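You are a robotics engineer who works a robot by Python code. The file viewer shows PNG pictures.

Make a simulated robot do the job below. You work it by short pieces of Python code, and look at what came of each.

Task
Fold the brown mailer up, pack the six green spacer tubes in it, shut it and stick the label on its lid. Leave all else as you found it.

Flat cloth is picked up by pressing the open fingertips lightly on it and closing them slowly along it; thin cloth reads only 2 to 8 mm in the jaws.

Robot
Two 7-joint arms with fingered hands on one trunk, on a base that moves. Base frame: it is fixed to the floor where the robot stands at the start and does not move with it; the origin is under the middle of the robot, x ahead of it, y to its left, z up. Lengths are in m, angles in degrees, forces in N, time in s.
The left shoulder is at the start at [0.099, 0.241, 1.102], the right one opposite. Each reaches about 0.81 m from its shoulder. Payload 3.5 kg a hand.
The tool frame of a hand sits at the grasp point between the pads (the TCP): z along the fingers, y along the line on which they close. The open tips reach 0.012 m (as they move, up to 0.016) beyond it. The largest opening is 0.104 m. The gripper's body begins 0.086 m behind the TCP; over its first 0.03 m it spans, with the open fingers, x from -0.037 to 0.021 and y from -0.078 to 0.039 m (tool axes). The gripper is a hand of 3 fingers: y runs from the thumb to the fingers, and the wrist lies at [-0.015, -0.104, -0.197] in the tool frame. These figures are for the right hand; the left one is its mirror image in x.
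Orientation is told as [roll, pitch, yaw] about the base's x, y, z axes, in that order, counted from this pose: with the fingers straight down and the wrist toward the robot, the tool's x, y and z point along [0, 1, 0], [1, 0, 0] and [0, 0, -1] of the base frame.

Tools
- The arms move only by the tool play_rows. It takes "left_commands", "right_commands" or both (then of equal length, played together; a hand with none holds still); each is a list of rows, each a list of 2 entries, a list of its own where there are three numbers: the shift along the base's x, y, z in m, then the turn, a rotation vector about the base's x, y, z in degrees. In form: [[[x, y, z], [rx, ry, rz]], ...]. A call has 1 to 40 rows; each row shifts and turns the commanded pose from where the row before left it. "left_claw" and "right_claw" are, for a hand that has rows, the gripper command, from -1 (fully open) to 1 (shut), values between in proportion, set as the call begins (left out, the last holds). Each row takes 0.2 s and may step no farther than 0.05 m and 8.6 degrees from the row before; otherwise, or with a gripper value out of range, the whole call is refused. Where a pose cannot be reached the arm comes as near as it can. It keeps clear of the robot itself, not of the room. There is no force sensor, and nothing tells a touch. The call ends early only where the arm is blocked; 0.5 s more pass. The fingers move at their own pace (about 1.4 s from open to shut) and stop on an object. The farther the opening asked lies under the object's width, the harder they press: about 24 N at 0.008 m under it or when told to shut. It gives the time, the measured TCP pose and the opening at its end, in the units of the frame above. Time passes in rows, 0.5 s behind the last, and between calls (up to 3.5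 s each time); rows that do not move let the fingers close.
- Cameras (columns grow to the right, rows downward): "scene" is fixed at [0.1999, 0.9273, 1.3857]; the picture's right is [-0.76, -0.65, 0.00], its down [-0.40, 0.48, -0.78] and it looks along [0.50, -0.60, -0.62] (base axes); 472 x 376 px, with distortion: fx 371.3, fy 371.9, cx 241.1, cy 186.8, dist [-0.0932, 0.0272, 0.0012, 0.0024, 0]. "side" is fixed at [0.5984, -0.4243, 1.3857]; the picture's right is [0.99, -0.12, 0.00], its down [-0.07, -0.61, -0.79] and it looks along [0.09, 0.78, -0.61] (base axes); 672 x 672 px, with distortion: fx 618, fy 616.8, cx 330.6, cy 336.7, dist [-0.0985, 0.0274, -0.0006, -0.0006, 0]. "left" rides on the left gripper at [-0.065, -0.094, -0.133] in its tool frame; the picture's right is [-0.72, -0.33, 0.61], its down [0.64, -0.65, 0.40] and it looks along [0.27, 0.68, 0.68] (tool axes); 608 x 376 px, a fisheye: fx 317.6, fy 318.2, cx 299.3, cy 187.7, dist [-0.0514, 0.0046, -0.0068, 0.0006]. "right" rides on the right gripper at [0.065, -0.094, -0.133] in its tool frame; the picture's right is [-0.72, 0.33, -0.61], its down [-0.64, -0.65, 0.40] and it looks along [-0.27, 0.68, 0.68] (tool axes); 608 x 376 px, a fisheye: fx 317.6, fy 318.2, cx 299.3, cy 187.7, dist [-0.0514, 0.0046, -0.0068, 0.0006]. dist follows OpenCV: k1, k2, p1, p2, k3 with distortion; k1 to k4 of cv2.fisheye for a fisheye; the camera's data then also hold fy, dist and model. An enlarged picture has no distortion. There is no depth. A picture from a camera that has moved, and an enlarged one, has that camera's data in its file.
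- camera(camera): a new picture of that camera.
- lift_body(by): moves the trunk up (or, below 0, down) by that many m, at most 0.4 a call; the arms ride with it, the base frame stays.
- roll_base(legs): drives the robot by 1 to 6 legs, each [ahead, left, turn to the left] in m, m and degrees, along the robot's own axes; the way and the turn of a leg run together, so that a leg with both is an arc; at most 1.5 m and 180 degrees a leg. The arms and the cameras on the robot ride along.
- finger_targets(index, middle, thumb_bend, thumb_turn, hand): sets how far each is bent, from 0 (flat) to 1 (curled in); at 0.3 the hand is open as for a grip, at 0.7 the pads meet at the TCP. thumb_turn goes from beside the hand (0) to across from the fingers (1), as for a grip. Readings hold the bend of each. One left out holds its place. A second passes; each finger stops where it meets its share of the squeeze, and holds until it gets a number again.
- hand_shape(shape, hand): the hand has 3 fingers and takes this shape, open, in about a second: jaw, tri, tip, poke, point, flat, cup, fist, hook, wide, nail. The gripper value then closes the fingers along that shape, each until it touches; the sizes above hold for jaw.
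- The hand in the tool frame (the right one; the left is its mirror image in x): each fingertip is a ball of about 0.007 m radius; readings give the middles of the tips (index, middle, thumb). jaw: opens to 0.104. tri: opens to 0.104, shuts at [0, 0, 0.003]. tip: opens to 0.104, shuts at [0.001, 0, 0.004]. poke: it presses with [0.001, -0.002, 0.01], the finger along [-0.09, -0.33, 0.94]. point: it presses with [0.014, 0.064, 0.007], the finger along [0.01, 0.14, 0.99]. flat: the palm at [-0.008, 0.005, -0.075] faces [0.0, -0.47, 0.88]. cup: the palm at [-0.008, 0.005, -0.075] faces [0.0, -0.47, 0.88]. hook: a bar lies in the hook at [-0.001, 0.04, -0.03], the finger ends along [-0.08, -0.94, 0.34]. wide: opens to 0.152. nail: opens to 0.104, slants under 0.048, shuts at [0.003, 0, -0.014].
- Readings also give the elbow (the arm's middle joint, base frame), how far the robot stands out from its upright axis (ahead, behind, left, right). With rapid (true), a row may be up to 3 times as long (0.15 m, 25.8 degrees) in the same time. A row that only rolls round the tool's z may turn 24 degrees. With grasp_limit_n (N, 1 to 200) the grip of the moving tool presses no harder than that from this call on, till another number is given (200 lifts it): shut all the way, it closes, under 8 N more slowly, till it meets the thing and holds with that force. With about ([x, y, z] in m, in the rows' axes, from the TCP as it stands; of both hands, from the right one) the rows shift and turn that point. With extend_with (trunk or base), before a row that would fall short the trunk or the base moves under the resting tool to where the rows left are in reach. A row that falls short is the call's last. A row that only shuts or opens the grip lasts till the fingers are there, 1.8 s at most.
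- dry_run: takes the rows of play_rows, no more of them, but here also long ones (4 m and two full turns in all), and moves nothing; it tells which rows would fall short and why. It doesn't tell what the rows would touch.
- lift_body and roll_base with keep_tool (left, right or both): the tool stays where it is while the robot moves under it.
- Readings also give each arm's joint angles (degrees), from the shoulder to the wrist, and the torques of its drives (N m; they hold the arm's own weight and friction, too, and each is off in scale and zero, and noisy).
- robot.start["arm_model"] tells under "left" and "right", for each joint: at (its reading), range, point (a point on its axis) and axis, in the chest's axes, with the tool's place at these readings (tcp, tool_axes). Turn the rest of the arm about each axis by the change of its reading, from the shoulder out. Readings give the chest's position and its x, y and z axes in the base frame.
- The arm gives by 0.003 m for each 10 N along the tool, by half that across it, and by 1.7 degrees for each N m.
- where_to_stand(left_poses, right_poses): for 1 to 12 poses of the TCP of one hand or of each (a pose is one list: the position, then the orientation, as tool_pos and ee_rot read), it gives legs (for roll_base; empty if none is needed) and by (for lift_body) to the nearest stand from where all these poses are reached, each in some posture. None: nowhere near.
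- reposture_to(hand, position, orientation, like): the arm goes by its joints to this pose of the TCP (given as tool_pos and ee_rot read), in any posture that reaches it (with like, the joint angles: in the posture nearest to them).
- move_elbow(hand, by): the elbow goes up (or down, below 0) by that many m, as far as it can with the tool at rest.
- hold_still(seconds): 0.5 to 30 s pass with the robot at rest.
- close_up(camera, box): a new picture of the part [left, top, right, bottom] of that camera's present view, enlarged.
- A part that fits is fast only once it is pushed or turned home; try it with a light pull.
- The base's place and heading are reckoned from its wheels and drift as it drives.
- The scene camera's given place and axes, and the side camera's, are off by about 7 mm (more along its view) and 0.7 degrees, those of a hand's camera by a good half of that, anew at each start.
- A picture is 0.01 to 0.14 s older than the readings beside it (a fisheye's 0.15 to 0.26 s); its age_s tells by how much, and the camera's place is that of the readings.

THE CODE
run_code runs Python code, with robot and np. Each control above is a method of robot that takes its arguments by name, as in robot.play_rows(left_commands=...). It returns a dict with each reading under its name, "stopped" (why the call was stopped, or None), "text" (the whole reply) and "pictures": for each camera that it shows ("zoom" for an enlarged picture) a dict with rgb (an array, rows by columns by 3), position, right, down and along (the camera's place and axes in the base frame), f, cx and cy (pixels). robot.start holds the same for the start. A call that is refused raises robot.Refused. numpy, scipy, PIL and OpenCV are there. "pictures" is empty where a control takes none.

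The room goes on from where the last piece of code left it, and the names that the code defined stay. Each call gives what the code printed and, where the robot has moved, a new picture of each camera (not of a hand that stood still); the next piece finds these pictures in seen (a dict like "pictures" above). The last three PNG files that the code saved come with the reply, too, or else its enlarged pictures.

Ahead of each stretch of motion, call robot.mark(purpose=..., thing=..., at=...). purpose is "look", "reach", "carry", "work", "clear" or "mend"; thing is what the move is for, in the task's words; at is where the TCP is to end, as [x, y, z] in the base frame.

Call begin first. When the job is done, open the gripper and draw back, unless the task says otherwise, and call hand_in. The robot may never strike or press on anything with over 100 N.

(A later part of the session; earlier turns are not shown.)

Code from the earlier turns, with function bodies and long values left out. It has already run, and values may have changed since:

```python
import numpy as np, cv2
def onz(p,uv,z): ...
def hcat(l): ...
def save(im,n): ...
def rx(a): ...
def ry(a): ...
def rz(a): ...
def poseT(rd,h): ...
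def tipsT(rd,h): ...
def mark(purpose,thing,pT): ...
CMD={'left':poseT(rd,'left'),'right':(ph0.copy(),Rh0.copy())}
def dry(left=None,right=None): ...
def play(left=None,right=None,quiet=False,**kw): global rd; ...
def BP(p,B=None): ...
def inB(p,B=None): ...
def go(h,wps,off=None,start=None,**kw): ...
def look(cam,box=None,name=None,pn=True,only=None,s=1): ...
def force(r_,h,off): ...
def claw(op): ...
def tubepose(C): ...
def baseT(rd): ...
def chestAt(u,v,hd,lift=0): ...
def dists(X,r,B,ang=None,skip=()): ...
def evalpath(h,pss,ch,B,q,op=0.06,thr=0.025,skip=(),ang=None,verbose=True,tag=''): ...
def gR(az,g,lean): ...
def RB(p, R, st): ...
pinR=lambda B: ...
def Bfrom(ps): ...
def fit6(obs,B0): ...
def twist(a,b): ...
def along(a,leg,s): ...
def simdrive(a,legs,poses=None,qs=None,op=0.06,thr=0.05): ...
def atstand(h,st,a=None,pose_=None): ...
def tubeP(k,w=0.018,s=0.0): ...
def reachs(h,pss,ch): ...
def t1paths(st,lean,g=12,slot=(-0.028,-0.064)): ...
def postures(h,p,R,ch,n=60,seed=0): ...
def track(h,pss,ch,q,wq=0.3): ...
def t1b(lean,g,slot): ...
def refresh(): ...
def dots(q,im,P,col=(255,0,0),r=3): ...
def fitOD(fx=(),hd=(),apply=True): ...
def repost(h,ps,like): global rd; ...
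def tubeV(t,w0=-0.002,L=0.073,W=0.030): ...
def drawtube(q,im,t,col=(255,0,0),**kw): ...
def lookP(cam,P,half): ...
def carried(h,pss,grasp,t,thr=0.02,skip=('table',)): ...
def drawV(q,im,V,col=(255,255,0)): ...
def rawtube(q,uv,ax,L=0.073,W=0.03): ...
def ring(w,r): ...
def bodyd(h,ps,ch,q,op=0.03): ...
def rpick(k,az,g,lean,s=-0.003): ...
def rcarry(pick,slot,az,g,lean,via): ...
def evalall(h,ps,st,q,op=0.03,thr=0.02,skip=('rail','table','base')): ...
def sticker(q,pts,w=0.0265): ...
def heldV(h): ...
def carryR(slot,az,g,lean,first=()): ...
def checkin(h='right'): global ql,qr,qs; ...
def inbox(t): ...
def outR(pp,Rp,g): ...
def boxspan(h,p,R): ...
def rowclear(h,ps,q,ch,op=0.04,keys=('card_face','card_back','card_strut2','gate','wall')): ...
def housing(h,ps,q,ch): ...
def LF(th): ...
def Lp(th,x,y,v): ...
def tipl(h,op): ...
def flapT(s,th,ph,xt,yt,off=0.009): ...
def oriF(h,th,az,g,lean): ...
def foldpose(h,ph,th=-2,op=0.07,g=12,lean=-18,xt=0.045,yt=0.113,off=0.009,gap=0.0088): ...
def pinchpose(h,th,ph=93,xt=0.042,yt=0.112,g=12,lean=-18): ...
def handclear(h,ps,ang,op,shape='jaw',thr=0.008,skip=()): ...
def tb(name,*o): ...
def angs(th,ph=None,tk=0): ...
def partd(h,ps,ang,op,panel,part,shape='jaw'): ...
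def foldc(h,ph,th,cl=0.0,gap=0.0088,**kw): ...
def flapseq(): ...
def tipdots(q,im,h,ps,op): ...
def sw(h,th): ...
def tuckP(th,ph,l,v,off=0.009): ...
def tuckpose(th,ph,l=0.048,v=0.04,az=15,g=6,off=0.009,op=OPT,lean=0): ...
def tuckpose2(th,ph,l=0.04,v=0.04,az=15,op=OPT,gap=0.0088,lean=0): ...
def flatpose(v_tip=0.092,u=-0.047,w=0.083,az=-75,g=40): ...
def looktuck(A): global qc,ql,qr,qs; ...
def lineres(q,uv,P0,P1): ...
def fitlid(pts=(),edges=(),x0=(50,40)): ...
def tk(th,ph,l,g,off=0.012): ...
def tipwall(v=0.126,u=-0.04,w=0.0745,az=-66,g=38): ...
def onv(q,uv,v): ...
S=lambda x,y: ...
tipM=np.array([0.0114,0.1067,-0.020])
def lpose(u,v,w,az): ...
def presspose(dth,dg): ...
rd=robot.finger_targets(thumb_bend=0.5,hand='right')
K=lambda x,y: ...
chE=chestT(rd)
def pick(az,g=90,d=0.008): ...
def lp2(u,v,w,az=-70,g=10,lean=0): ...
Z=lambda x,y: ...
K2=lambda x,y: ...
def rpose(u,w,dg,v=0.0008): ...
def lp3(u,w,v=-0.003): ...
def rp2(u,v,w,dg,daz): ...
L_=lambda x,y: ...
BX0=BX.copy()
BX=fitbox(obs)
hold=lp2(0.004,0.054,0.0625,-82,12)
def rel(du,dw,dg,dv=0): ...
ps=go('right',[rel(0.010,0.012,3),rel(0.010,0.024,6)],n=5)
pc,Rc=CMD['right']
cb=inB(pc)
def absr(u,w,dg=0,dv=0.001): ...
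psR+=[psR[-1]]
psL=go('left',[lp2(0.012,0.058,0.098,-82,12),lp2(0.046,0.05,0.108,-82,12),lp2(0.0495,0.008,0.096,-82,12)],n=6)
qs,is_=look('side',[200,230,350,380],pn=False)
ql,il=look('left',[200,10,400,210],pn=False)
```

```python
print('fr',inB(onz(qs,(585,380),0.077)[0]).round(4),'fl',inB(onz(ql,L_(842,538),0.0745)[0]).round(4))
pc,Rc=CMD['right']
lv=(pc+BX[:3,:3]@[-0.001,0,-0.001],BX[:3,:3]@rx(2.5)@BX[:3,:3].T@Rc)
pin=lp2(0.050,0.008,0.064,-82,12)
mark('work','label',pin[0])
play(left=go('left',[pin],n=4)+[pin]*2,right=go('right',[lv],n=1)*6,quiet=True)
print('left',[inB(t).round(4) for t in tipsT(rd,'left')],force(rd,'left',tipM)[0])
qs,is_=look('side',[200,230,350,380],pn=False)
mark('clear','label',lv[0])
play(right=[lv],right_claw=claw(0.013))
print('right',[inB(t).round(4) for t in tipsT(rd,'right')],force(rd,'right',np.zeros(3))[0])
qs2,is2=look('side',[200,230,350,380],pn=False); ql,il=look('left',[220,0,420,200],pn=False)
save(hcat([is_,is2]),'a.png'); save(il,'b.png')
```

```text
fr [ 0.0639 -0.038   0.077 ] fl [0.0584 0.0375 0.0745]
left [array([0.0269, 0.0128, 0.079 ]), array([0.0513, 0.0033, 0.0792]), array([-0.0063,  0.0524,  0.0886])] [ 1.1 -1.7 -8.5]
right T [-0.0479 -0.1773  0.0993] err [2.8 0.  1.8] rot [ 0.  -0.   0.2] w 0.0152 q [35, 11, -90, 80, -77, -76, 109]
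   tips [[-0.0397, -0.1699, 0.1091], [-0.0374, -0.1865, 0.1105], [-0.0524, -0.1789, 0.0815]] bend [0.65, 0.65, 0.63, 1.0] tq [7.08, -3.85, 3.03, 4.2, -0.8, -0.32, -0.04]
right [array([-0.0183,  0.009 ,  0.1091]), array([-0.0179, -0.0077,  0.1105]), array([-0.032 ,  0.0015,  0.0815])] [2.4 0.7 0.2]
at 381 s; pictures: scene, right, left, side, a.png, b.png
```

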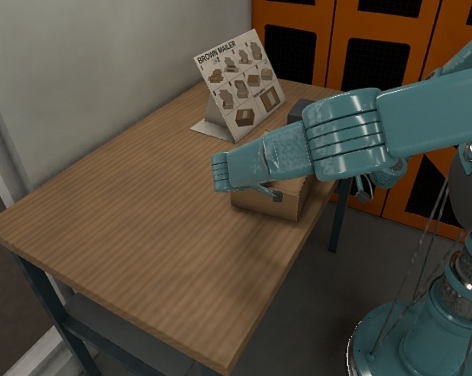

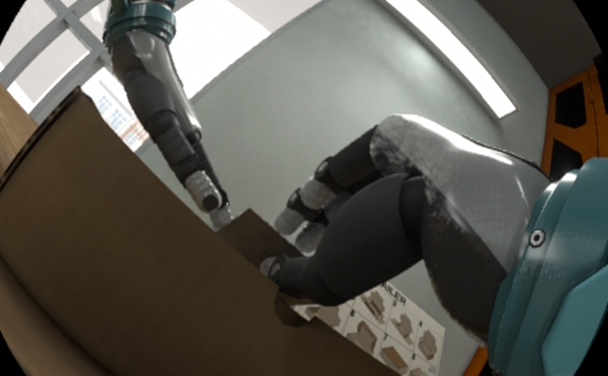

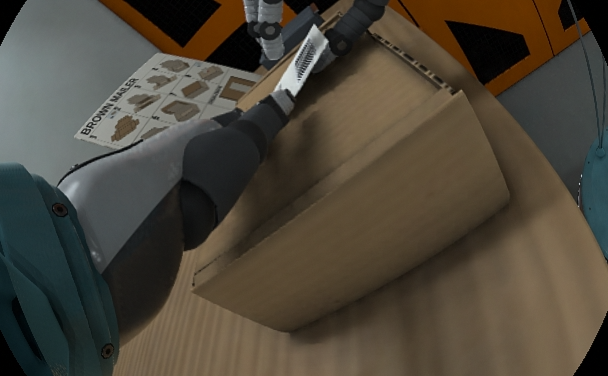

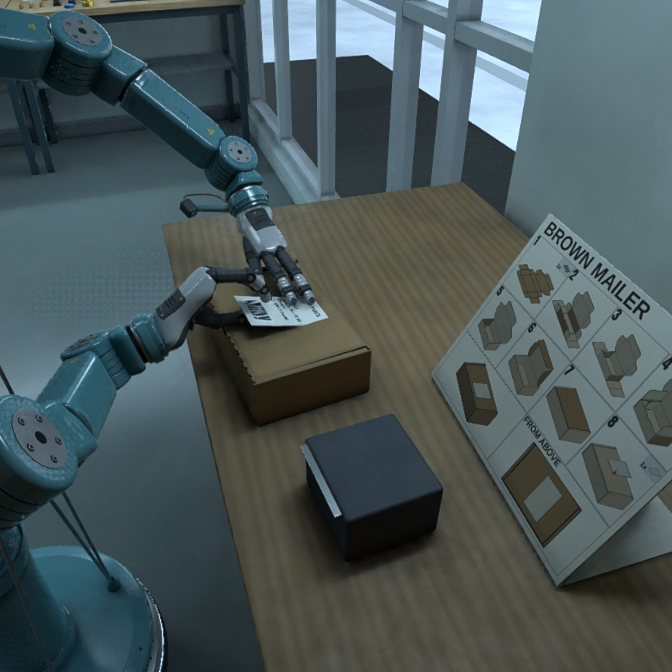

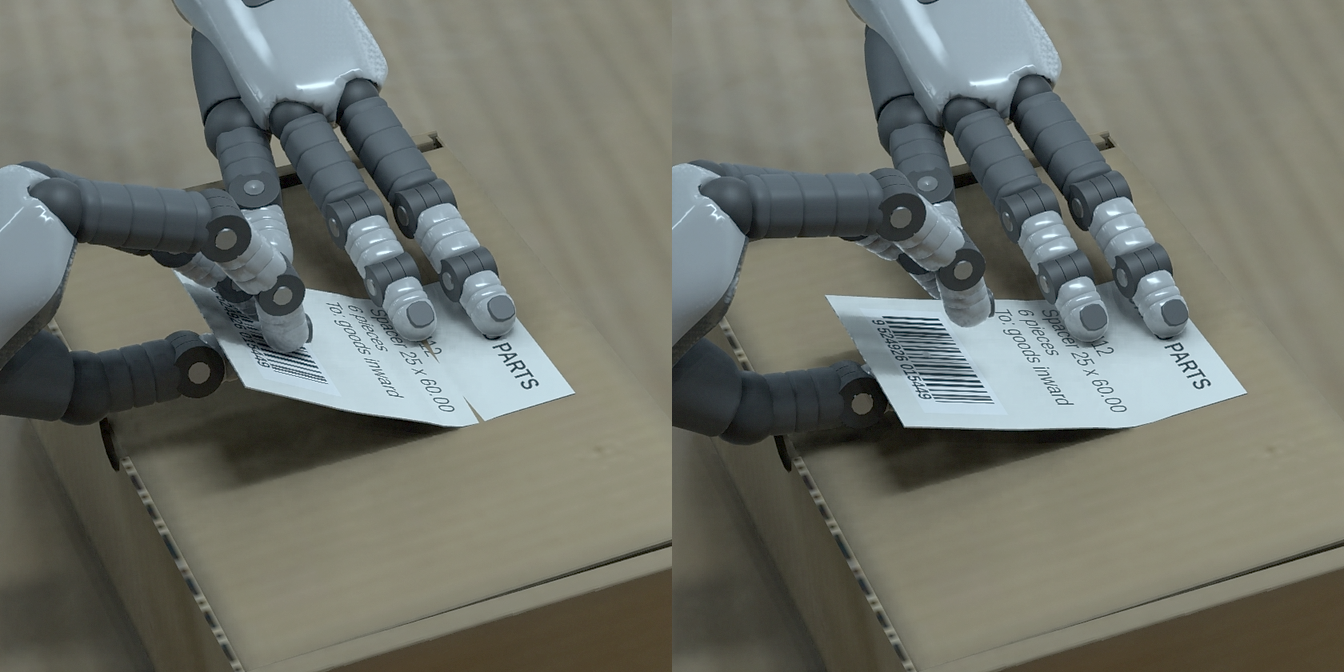

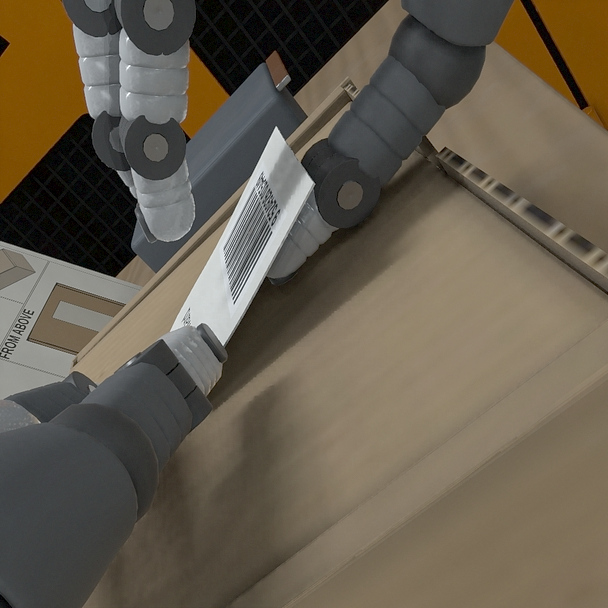

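```python
print('fr',inB(onz(qs2,(574,393),0.074)[0]).round(4))
pc,Rc=CMD['right']
o1=(pc+BX[:3,:3]@[-0.014,0,0.004],Rc)
mark('clear','label',o1[0])
play(right=go('right',[o1],n=2))
print('right',[inB(t).round(4) for t in tipsT(rd,'right')],force(rd,'right',np.zeros(3))[0],force(rd,'left',tipM)[0])
qs2,is2=look('side',[200,230,350,380],pn=False); ql,il=look('left',[220,0,420,200],pn=False)
save(hcat([is2,il]),'a.png')
```

```text
fr [ 0.0596 -0.0391  0.074 ]
right T [-0.0599 -0.1786  0.1025] err [4.7 0.3 1. ] rot [ 0.  -0.1  0.2] w 0.0126 q [34, 12, -90, 82, -78, -77, 107]
   tips [[-0.0517, -0.1712, 0.1123], [-0.0494, -0.1878, 0.1137], [-0.0632, -0.1794, 0.0872]] bend [0.65, 0.65, 0.64, 1.0] tq [5.37, -3.44, 2.16, 5.45, -1.23, -0.47, -0.02]
right [array([-0.0304,  0.0091,  0.1123]), array([-0.03  , -0.0076,  0.1137]), array([-0.0427,  0.0023,  0.0872])] [-3.1 -0.2  1.9] [  3.    0.9 -13. ]
at 382 s; pictures: scene, right, left, side, a.png
```

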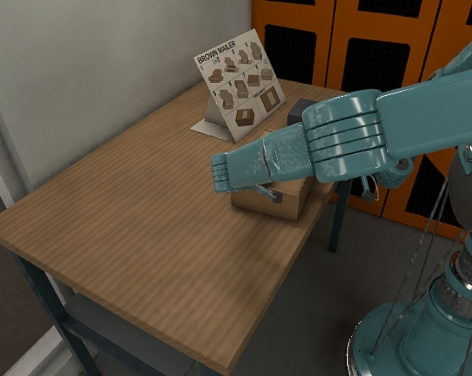

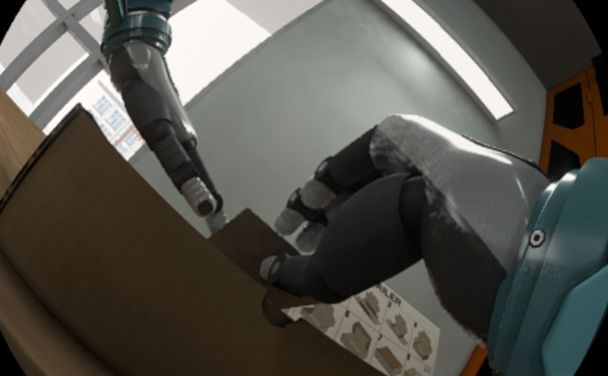

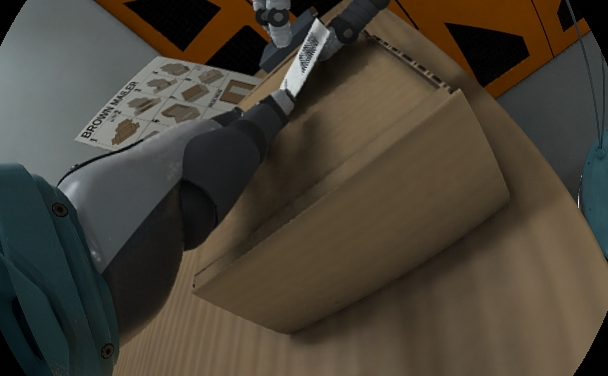

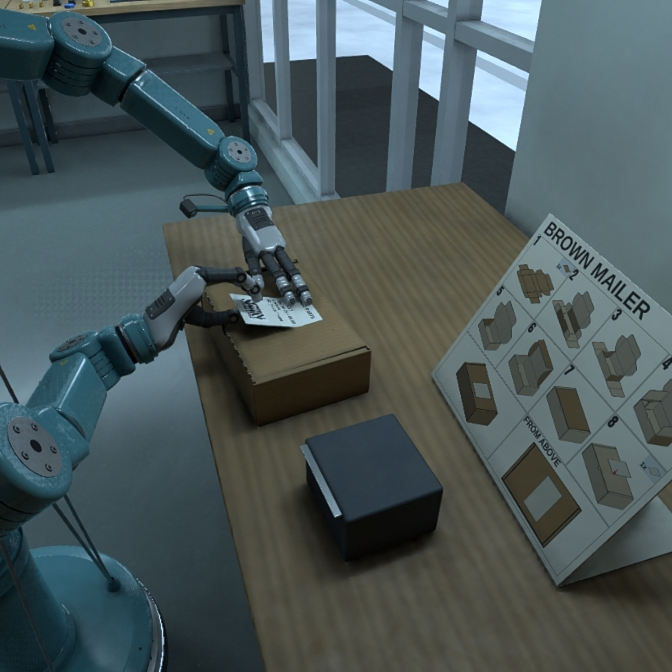

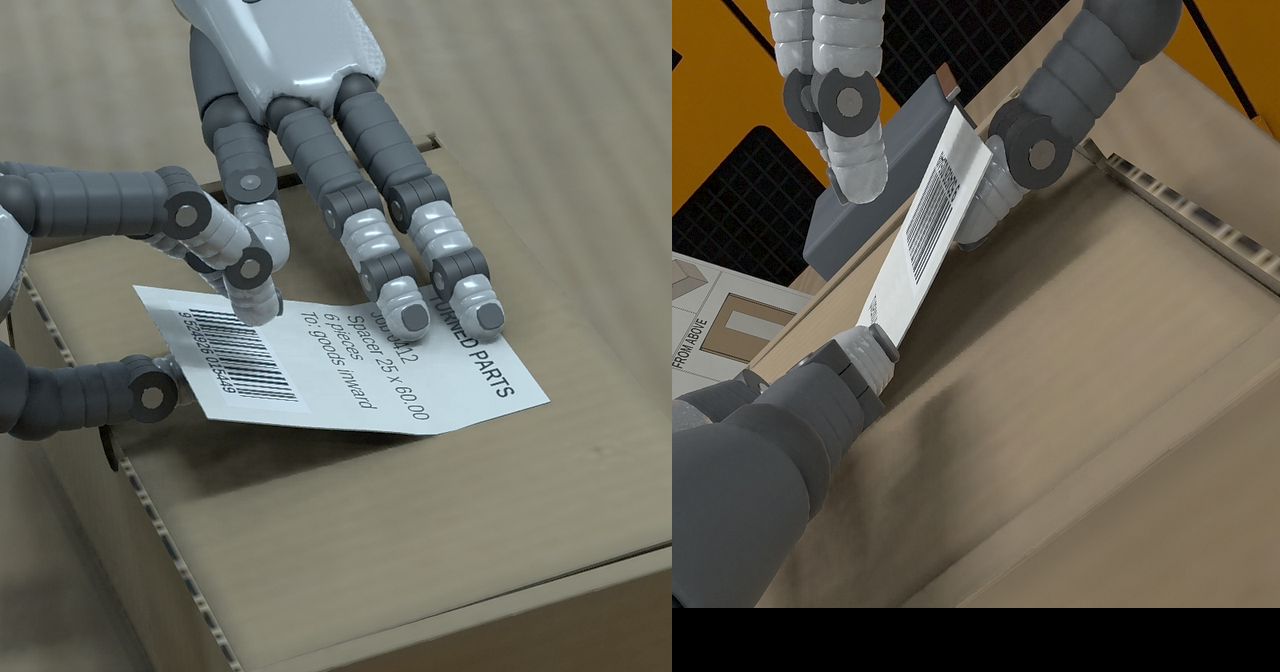

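```python
def rel_(name,near,kink,far,th,B=None,v=-0.0385):
    global BX
    keep=BX
    if B is not None: BX=B
    a=onv(qs2,near,v)[[0,2]]; b=onv(qs2,kink,v)[[0,2]]; f=onv(qs2,far,v)[[0,2]]; BX=keep
    d=(b-a)/np.linalg.norm(b-a); n=np.array([-d[1],d[0]]); t=np.array(th)-a
    print(name,'near',a.round(4),'pitch',np.degrees(np.arctan2(-d[1],d[0])).round(1),'thumb along',(t@d*1000).round(1),'off',(t@n*1000).round(1),'far',f.round(4))
rel_('1 pinned ',(250,395),(345,409),(588,392),(-0.0430,0.0928),BX0)
rel_('1 dragged',(170,437),(255,456),(517,411),(-0.0718,0.0873),BX0)
rel_('1 pushed ',(183,397),(280,425),(517,411),(-0.0459,0.089))
rel_('2 pinned ',(244,387),(330,405),(574,393),(-0.0285,0.0915))
rel_('2 opened ',(232,428),(340,430),(574,393),(-0.032,0.0815))
rel_('2 pulled ',(209,419),(315,428),(549,402),(-0.0427,0.0872))
qr,ir=look('right',[235,215,315,295],pn=False); ql,il=look('left',[300,10,370,80],pn=False)
save(hcat([ir,il]),'a.png')
```

```text
1 pinned  near [-0.0513  0.1031] pitch 25.2 thumb along 11.9 off -5.8 far [0.0575 0.0726]
1 dragged near [-0.0764  0.0952] pitch 30.3 thumb along 8.0 off -4.5 far [0.0334 0.0723]
1 pushed  near [-0.0646  0.1097] pitch 33.7 thumb along 27.0 off -6.8 far [0.0404 0.0724]
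2 pinned  near [-0.0462  0.1077] pitch 29.1 thumb along 23.3 off -5.6 far [0.0599 0.0735]
2 opened  near [-0.0509  0.0942] pitch 18.4 thumb along 22.0 off -6.1 far [0.0599 0.0735]
2 pulled  near [-0.0576  0.0996] pitch 22.4 thumb along 18.5 off -5.7 far [0.0513 0.0726]
at 382 s; pictures: a.png
```

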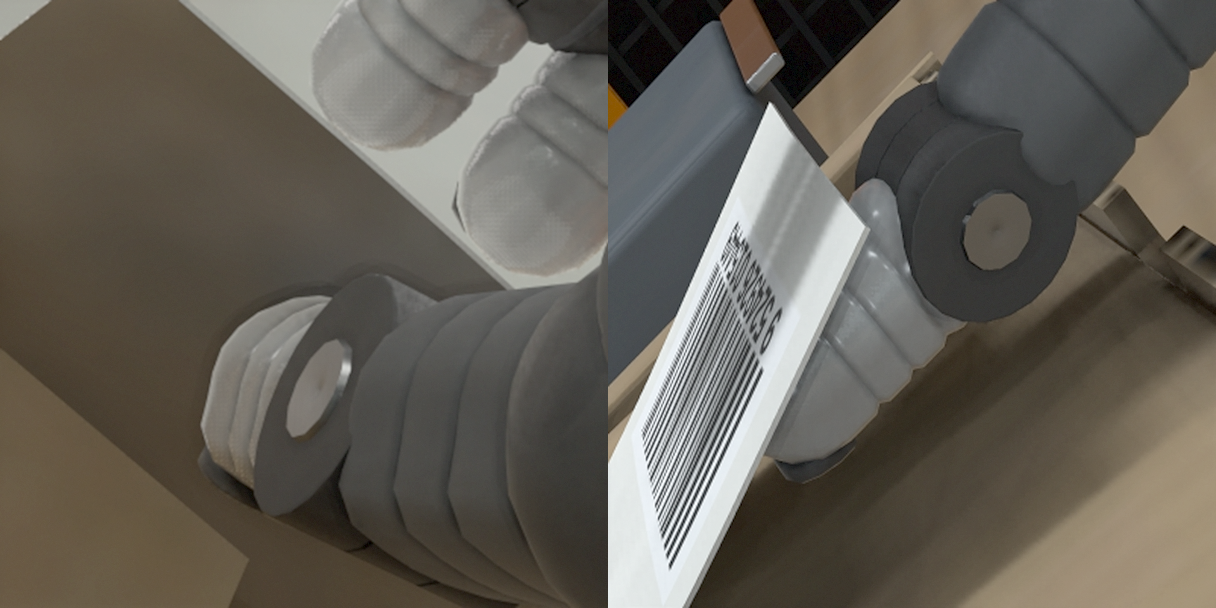

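```python
pc,Rc=CMD['right']
o2=(pc+BX[:3,:3]@[0.016,0,0.0],Rc)
mark('mend','label clinging to the thumb',o2[0])
play(right=go('right',[o2],n=3))
th=inB(tipsT(rd,'right')[2]); print('right',th.round(4),force(rd,'right',np.zeros(3))[0],force(rd,'left',tipM)[0])
qs2,is2=look('side',[200,230,350,380],pn=False); ql,il=look('left',[220,0,420,200],pn=False)
save(hcat([is2,il]),'a.png')
```

```text
right T [-0.0455 -0.177   0.1038] err [3.1 0.1 2.3] rot [-0.   0.2  0.2] w 0.0132 q [35, 11, -89, 80, -77, -75, 108]
   tips [[-0.0374, -0.1687, 0.1142], [-0.035, -0.1861, 0.115], [-0.0489, -0.1778, 0.0886]] bend [0.65, 0.65, 0.64, 1.0] tq [7.41, -3.6, 3.28, 3.75, -0.71, -0.3, -0.03]
right [-0.0284  0.0022  0.0886] [ 3.8  0.8 -0.2] [  2.5   0.7 -12.8]
at 383 s; pictures: scene, right, left, side, a.png
```

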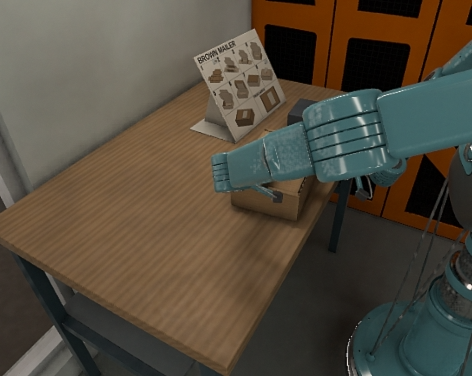

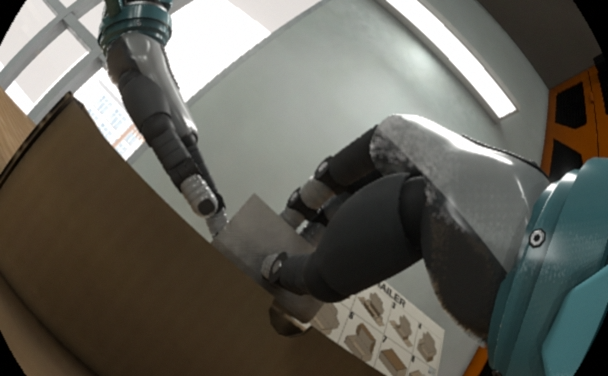

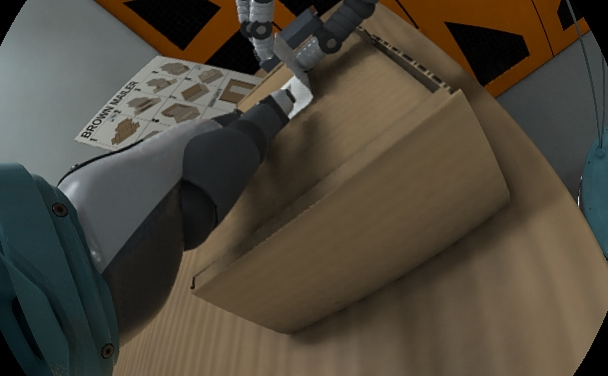

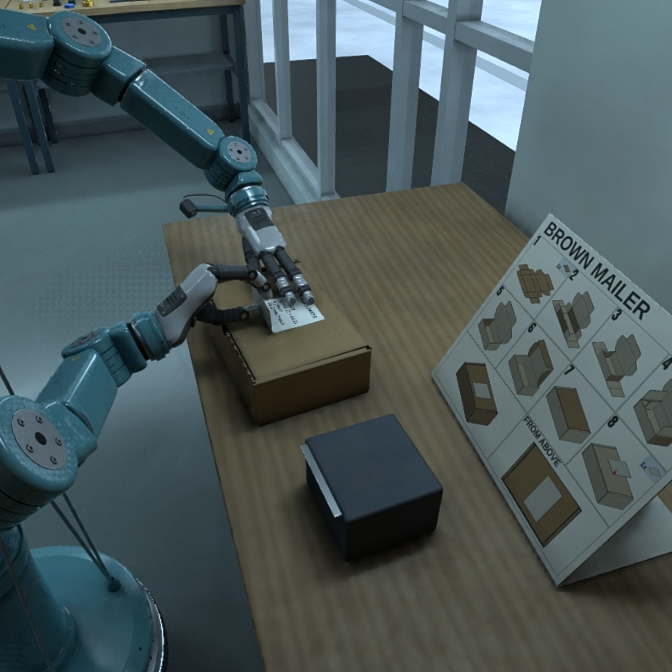

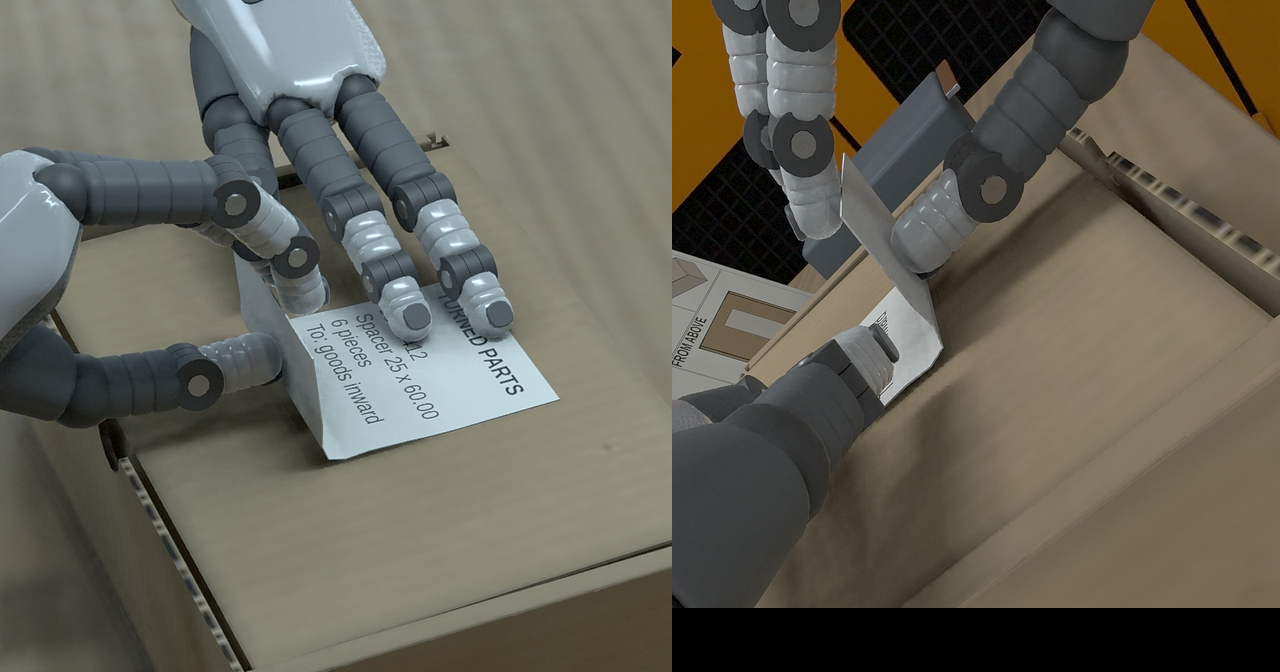

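```python
print('hinge',onv(qs2,(329,459),-0.0385).round(4),'far',onv(qs2,(559,400),-0.0385).round(4))
pc,Rc=CMD['right']
o3=(pc+BX[:3,:3]@[-0.009,0,-0.004],Rc)
pin=lp2(0.0185,0.004,0.060,-82,12)
psL=go('left',[lp2(0.048,0.007,0.088,-82,12)],n=2); psL+=go('left',[lp2(0.019,0.005,0.088,-82,12)],start=psL[-1],n=2); psL+=go('left',[pin],start=psL[-1],n=3)+[pin]*2
psR=go('right',[o3],n=3); psR+=[o3]*(len(psL)-3)
mark('work','label',pin[0])
play(left=psL,right=psR)
th=inB(tipsT(rd,'right')[2]); print('right',th.round(4),force(rd,'right',np.zeros(3))[0],'left',[inB(t).round(4) for t in tipsT(rd,'left')],force(rd,'left',tipM)[0])
qs2,is2=look('side',[200,230,350,380],pn=False); ql,il=look('left',[220,0,420,200],pn=False)
save(hcat([is2,il]),'a.png')
```

```text
hinge [-0.0217 -0.0385  0.0734] far [ 0.0548 -0.0385  0.0723]
left T [-0.0343 -0.0774  0.0283] err [ 4.6 -0.8 10. ] rot [-2.8 -1.2  0.4] w 0.0001 q [79, 34, -119, 70, -9, 29, 74]
   tips [[-0.0227, -0.1646, 0.0769], [0.0005, -0.17, 0.0777], [-0.0616, -0.1298, 0.088]] bend [0.0, 0.0, 0.32, 0.0] tq [5.67, -0.19, -2.06, 0.3, -1.38, -0.47, -0.03]
right T [-0.0558 -0.1782  0.0987] err [ 1.8 -0.1  1.2] rot [0.  0.1 0.2] w 0.013 q [34, 11, -89, 81, -78, -76, 108]
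   tips [[-0.0477, -0.17, 0.1091], [-0.0453, -0.1874, 0.1099], [-0.0589, -0.1784, 0.0833]] bend [0.65, 0.65, 0.64, 1.0] tq [6.26, -3.53, 2.89, 4.26, -0.86, -0.4, -0.05]
right [-0.0383  0.0028  0.0833] [1.1 0.1 0.4] left [array([-0.0008,  0.0123,  0.0769]), array([0.0216, 0.0043, 0.0777]), array([-0.0354,  0.0514,  0.088 ])] [  0.   -3.5 -15. ]
at 386 s; pictures: scene, right, left, side, a.png
```

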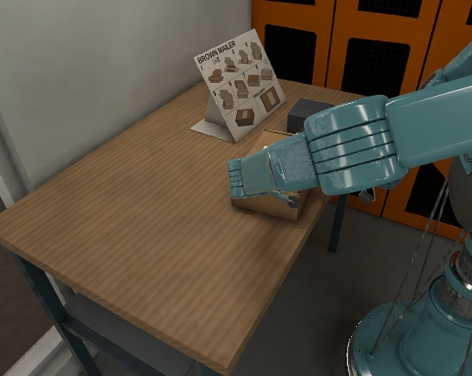

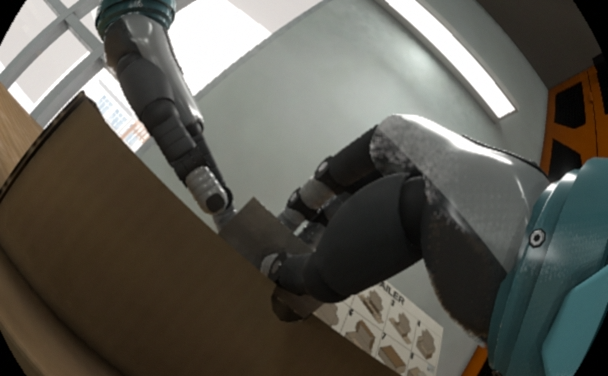

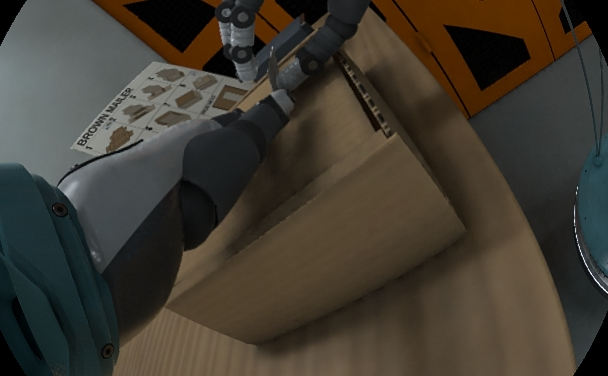

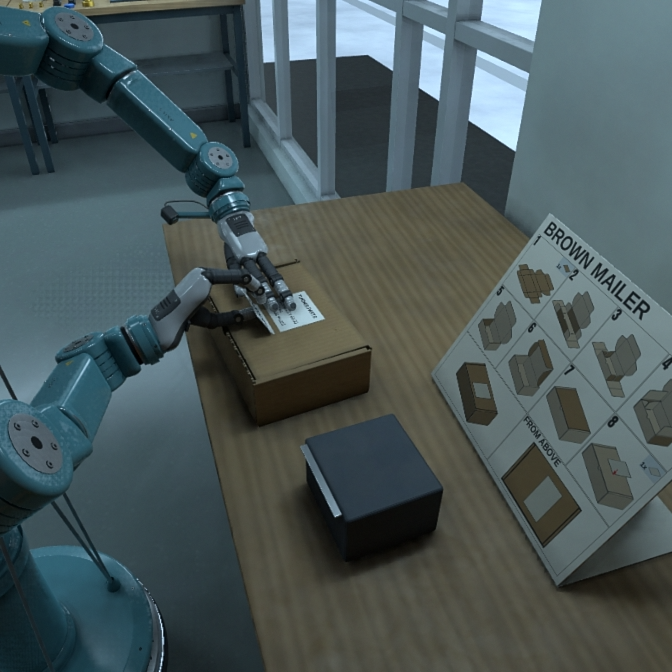

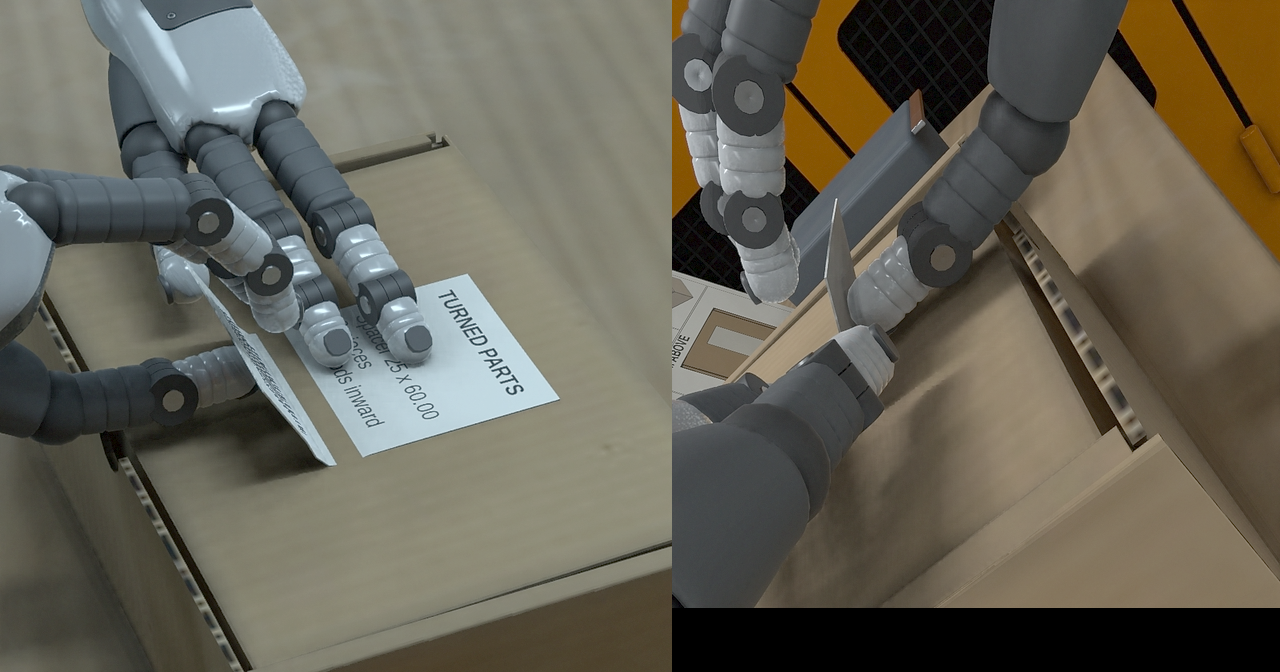

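```python
pc,Rc=CMD['right']
o4=(pc+BX[:3,:3]@[-0.011,0,0.0],Rc)
mark('clear','label',o4[0])
play(right=go('right',[o4],n=3))
th=inB(tipsT(rd,'right')[2]); print('right',th.round(4),force(rd,'right',np.zeros(3))[0],'left',[inB(t).round(4) for t in tipsT(rd,'left')],force(rd,'left',tipM)[0])
qs2,is2=look('side',[200,230,350,380],pn=False); ql,il=look('left',[220,0,420,200],pn=False)
save(hcat([is2,il]),'a.png')
```

```text
right T [-0.0677 -0.1807  0.0993] err [ 0.8 -1.3  1.8] rot [-0.1  0.2  0.2] w 0.0126 q [33, 12, -90, 83, -78, -77, 107]
   tips [[-0.0596, -0.1724, 0.1097], [-0.0572, -0.1898, 0.1105], [-0.0704, -0.1814, 0.0856]] bend [0.65, 0.65, 0.65, 1.0] tq [6.11, -2.73, 2.91, 4.3, -0.88, -0.37, -0.03]
right [-0.0501  0.0012  0.0856] [1.5 0.1 0.3] left [array([-0.002 ,  0.0113,  0.0778]), array([0.0205, 0.0031, 0.0771]), array([-0.0368,  0.0493,  0.0899])] [ -0.6  -0.9 -15.4]
at 388 s; pictures: scene, right, left, side, a.png
```

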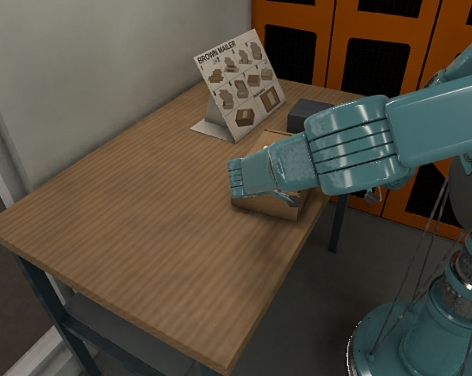

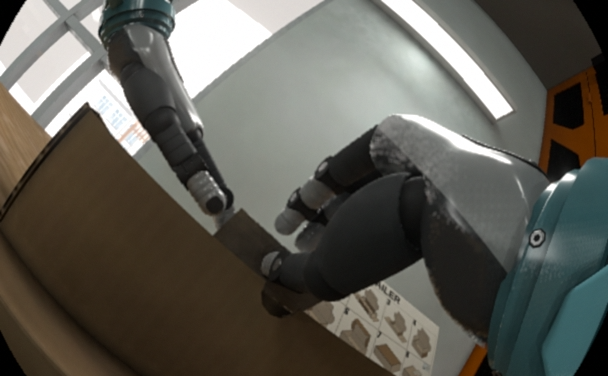

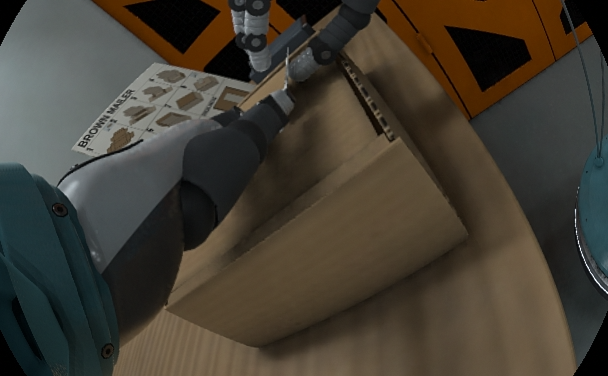

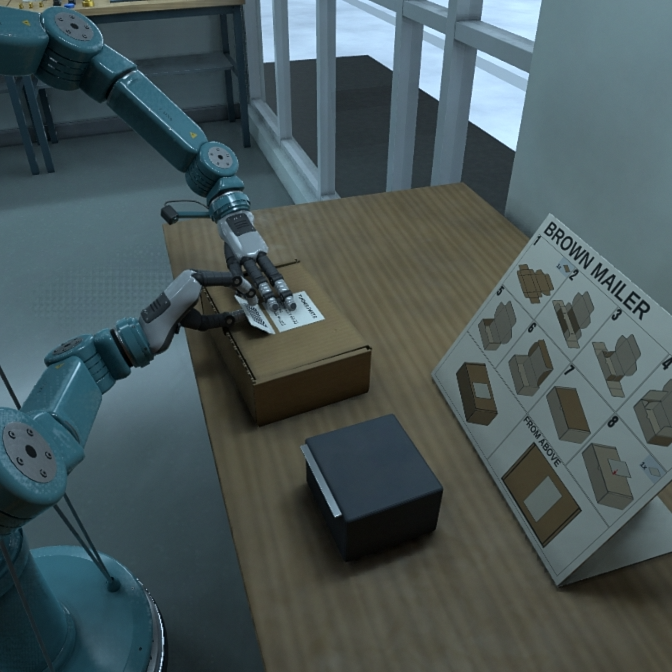

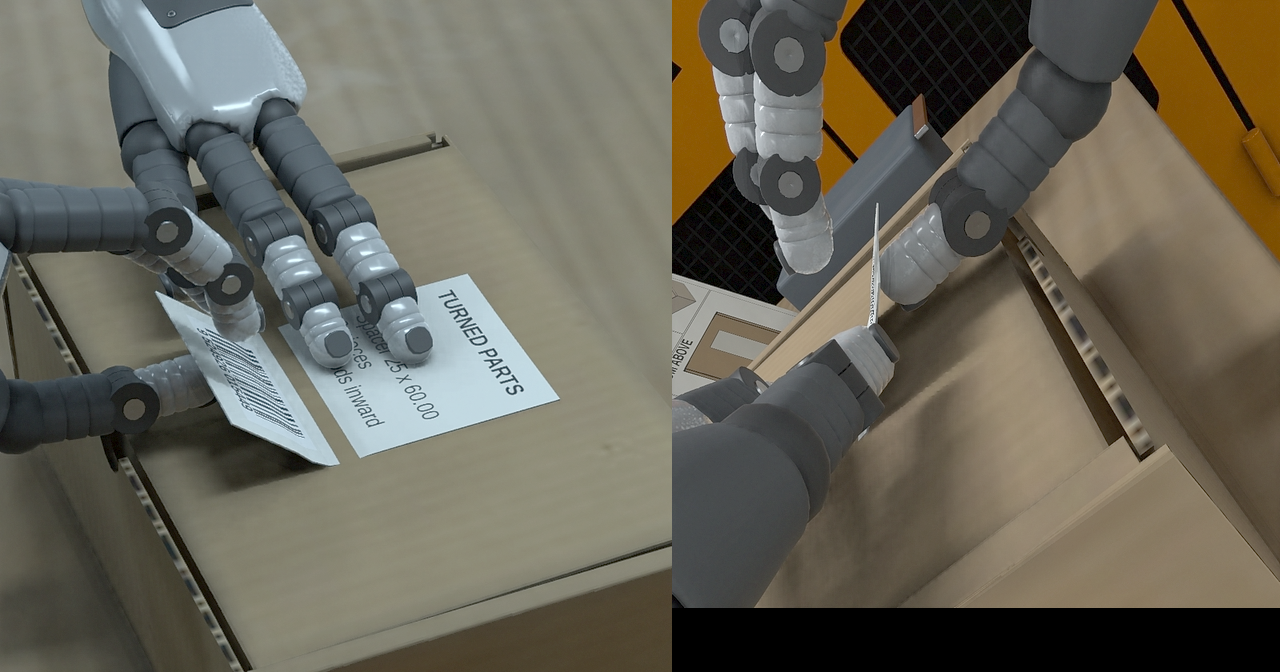

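```python
pc,Rc=CMD['right']
o5=(pc+BX[:3,:3]@[-0.023,0,0.003],Rc)
mark('clear','label',o5[0])
play(right=go('right',[o5],n=3))
th=inB(tipsT(rd,'right')[2]); print('right',th.round(4),force(rd,'right',np.zeros(3))[0],'left',[inB(t).round(4) for t in tipsT(rd,'left')],force(rd,'left',tipM)[0])
qs2,is2=look('side',[200,230,350,380],pn=False); ql,il=look('left',[220,0,420,200],pn=False)
save(hcat([is2,il]),'a.png')
```

```text
right T [-0.0904 -0.1849  0.1039] err [ 1.  -2.8  3.4] rot [0.  0.1 0.2] w 0.0126 q [32, 14, -92, 87, -79, -79, 105]
   tips [[-0.0823, -0.1766, 0.1143], [-0.0799, -0.1941, 0.1151], [-0.093, -0.1856, 0.0902]] bend [0.65, 0.65, 0.65, 1.0] tq [6.28, -3.61, 2.82, 3.91, -0.85, -0.29, 0.0]
right [-0.0731 -0.0004  0.0902] [3.  0.7 0.2] left [array([-0.003 ,  0.0125,  0.0779]), array([0.0206, 0.0033, 0.0771]), array([-0.0367,  0.0495,  0.0898])] [ -0.6  -1.9 -15.9]
at 389 s; pictures: scene, right, side, a.png
```

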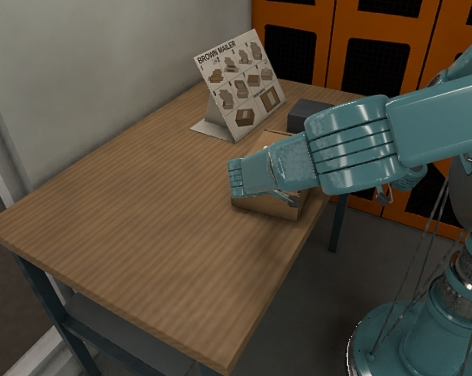

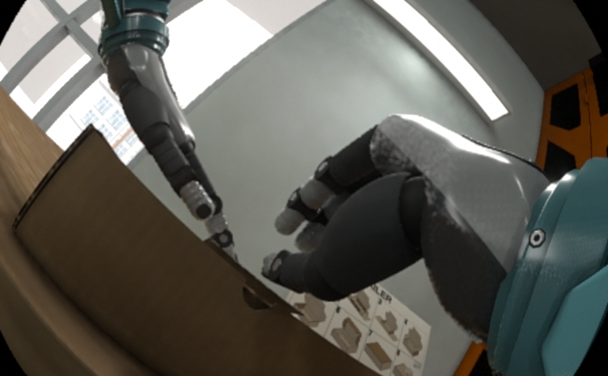

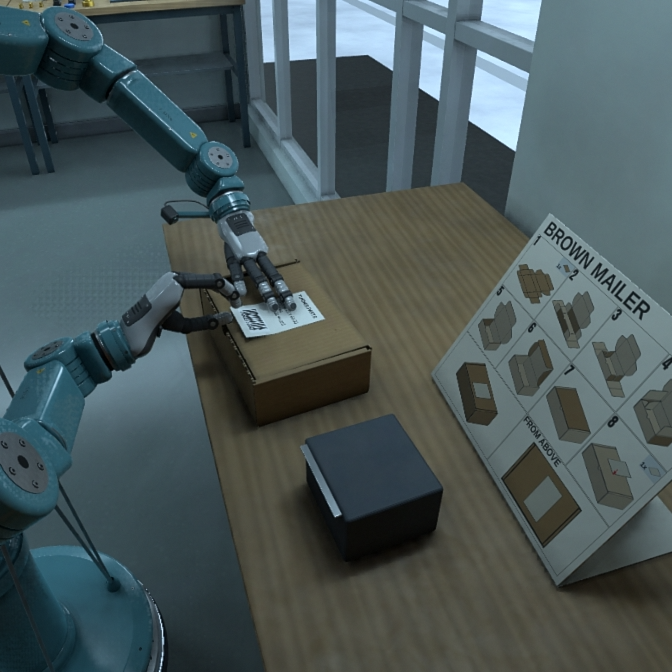

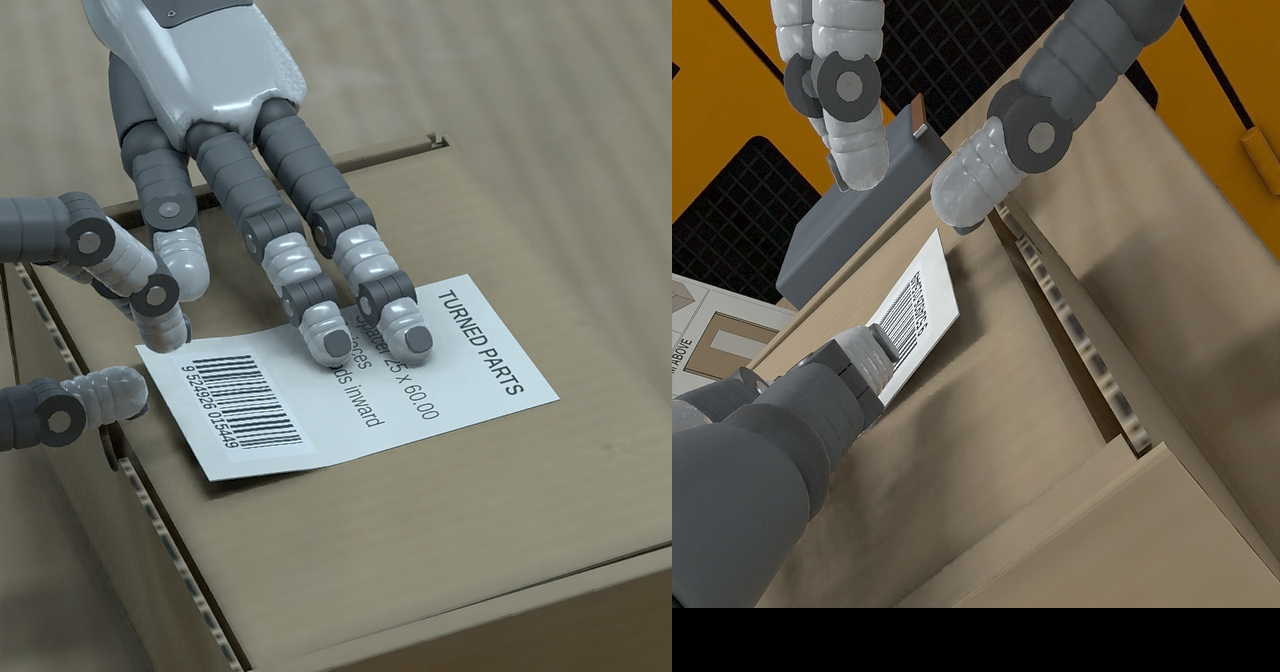

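```python
pc,Rc=CMD['right']
def rr(u,v,w,dg,daz): return BP([u,v,w]),rz(daz)@BX[:3,:3]@ry(dg)@BX[:3,:3].T@Rc
out=go('right',[rr(-0.085,-0.03,0.118,2,5),rr(-0.10,-0.11,0.155,6,9),rr(-0.115,-0.20,0.20,10,11)],n=10)
pin=lp2(-0.031,0.001,0.058,-82,8)
psL=go('left',[lp2(0.018,0.004,0.089,-82,12)],n=2); psL+=go('left',[lp2(-0.030,0.001,0.091,-82,8)],start=psL[-1],n=3); psL+=go('left',[pin],start=psL[-1],n=3)+[pin]*2
qq=rd['right_joint angles']; mn=[]
for i,s in enumerate(out):
    qq,w_,e=evalpath('right',[s],chE,BX,qq,op=0.013,thr=0.01,verbose=False,skip=('label',)); mn.append((round(bodyd('right',s,chE,qq)[2],3),w_))
print(mn,len(out),len(psL))
d=dry(left=psL,right=out)
if 'every row is in reach' in d['text']:
    mark('work','label',pin[0])
    play(left=psL,right=out)
    print('left',[inB(t).round(4) for t in tipsT(rd,'left')],force(rd,'left',tipM)[0])
    qs2,is2=look('side',[190,235,385,430],pn=False); ql,il=look('left',[220,0,420,200],pn=False)
    save(hcat([is2,il]),'a.png')
```

```text
[(np.float64(0.038), {}), (np.float64(0.041), {}), (np.float64(0.043), {}), (np.float64(0.045), {}), (np.float64(0.048), {}), (np.float64(0.053), {}), (np.float64(0.061), {}), (np.float64(0.073), {}), (np.float64(0.088), {}), (np.float64(0.09), {})] 10 10
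DRY: every row is in reach
left fingertips at the last pose, as now bent (base frame): [[0.551, 0.281, 0.861], [0.577, 0.28, 0.859], [0.508, 0.305, 0.879]]
right fingertips at the last pose, as now bent (base frame): [[0.567, 0.076, 1.012], [0.575, 0.061, 1.012], [0.556, 0.062, 0.99]]
left T [-0.0876 -0.0837  0.0298] err [ 0.9 -1.   6.4] rot [-2.3 -0.7 -0.3] w 0.0001 q [86, 37, -127, 87, -13, 16, 80]
   tips [[-0.0762, -0.1771, 0.0749], [-0.0526, -0.1822, 0.0756], [-0.114, -0.1402, 0.086]] bend [0.0, 0.0, 0.32, 0.0] tq [6.86, -0.16, 0.29, -0.18, -0.55, -0.53, 0.02]
right T [-0.1105 -0.3894  0.2027] err [ 1.  -0.7  2.7] rot [-0.  -0.1  0.2] w 0.0126 q [40, 69, -90, 133, -68, -59, 113]
   tips [[-0.1026, -0.3793, 0.2114], [-0.0968, -0.3959, 0.2122], [-0.1152, -0.3914, 0.1897]] bend [0.65, 0.65, 0.65, 1.0] tq [4.11, 5.96, 3.48, 3.4, -0.8, -0.45, -0.01]
left [array([-0.0553,  0.006 ,  0.0749]), array([-0.0325, -0.0017,  0.0756]), array([-0.0886,  0.0471,  0.086 ])] [  1.7  -3.9 -12.2]
at 391 s; pictures: scene, right, left, side, a.png
```

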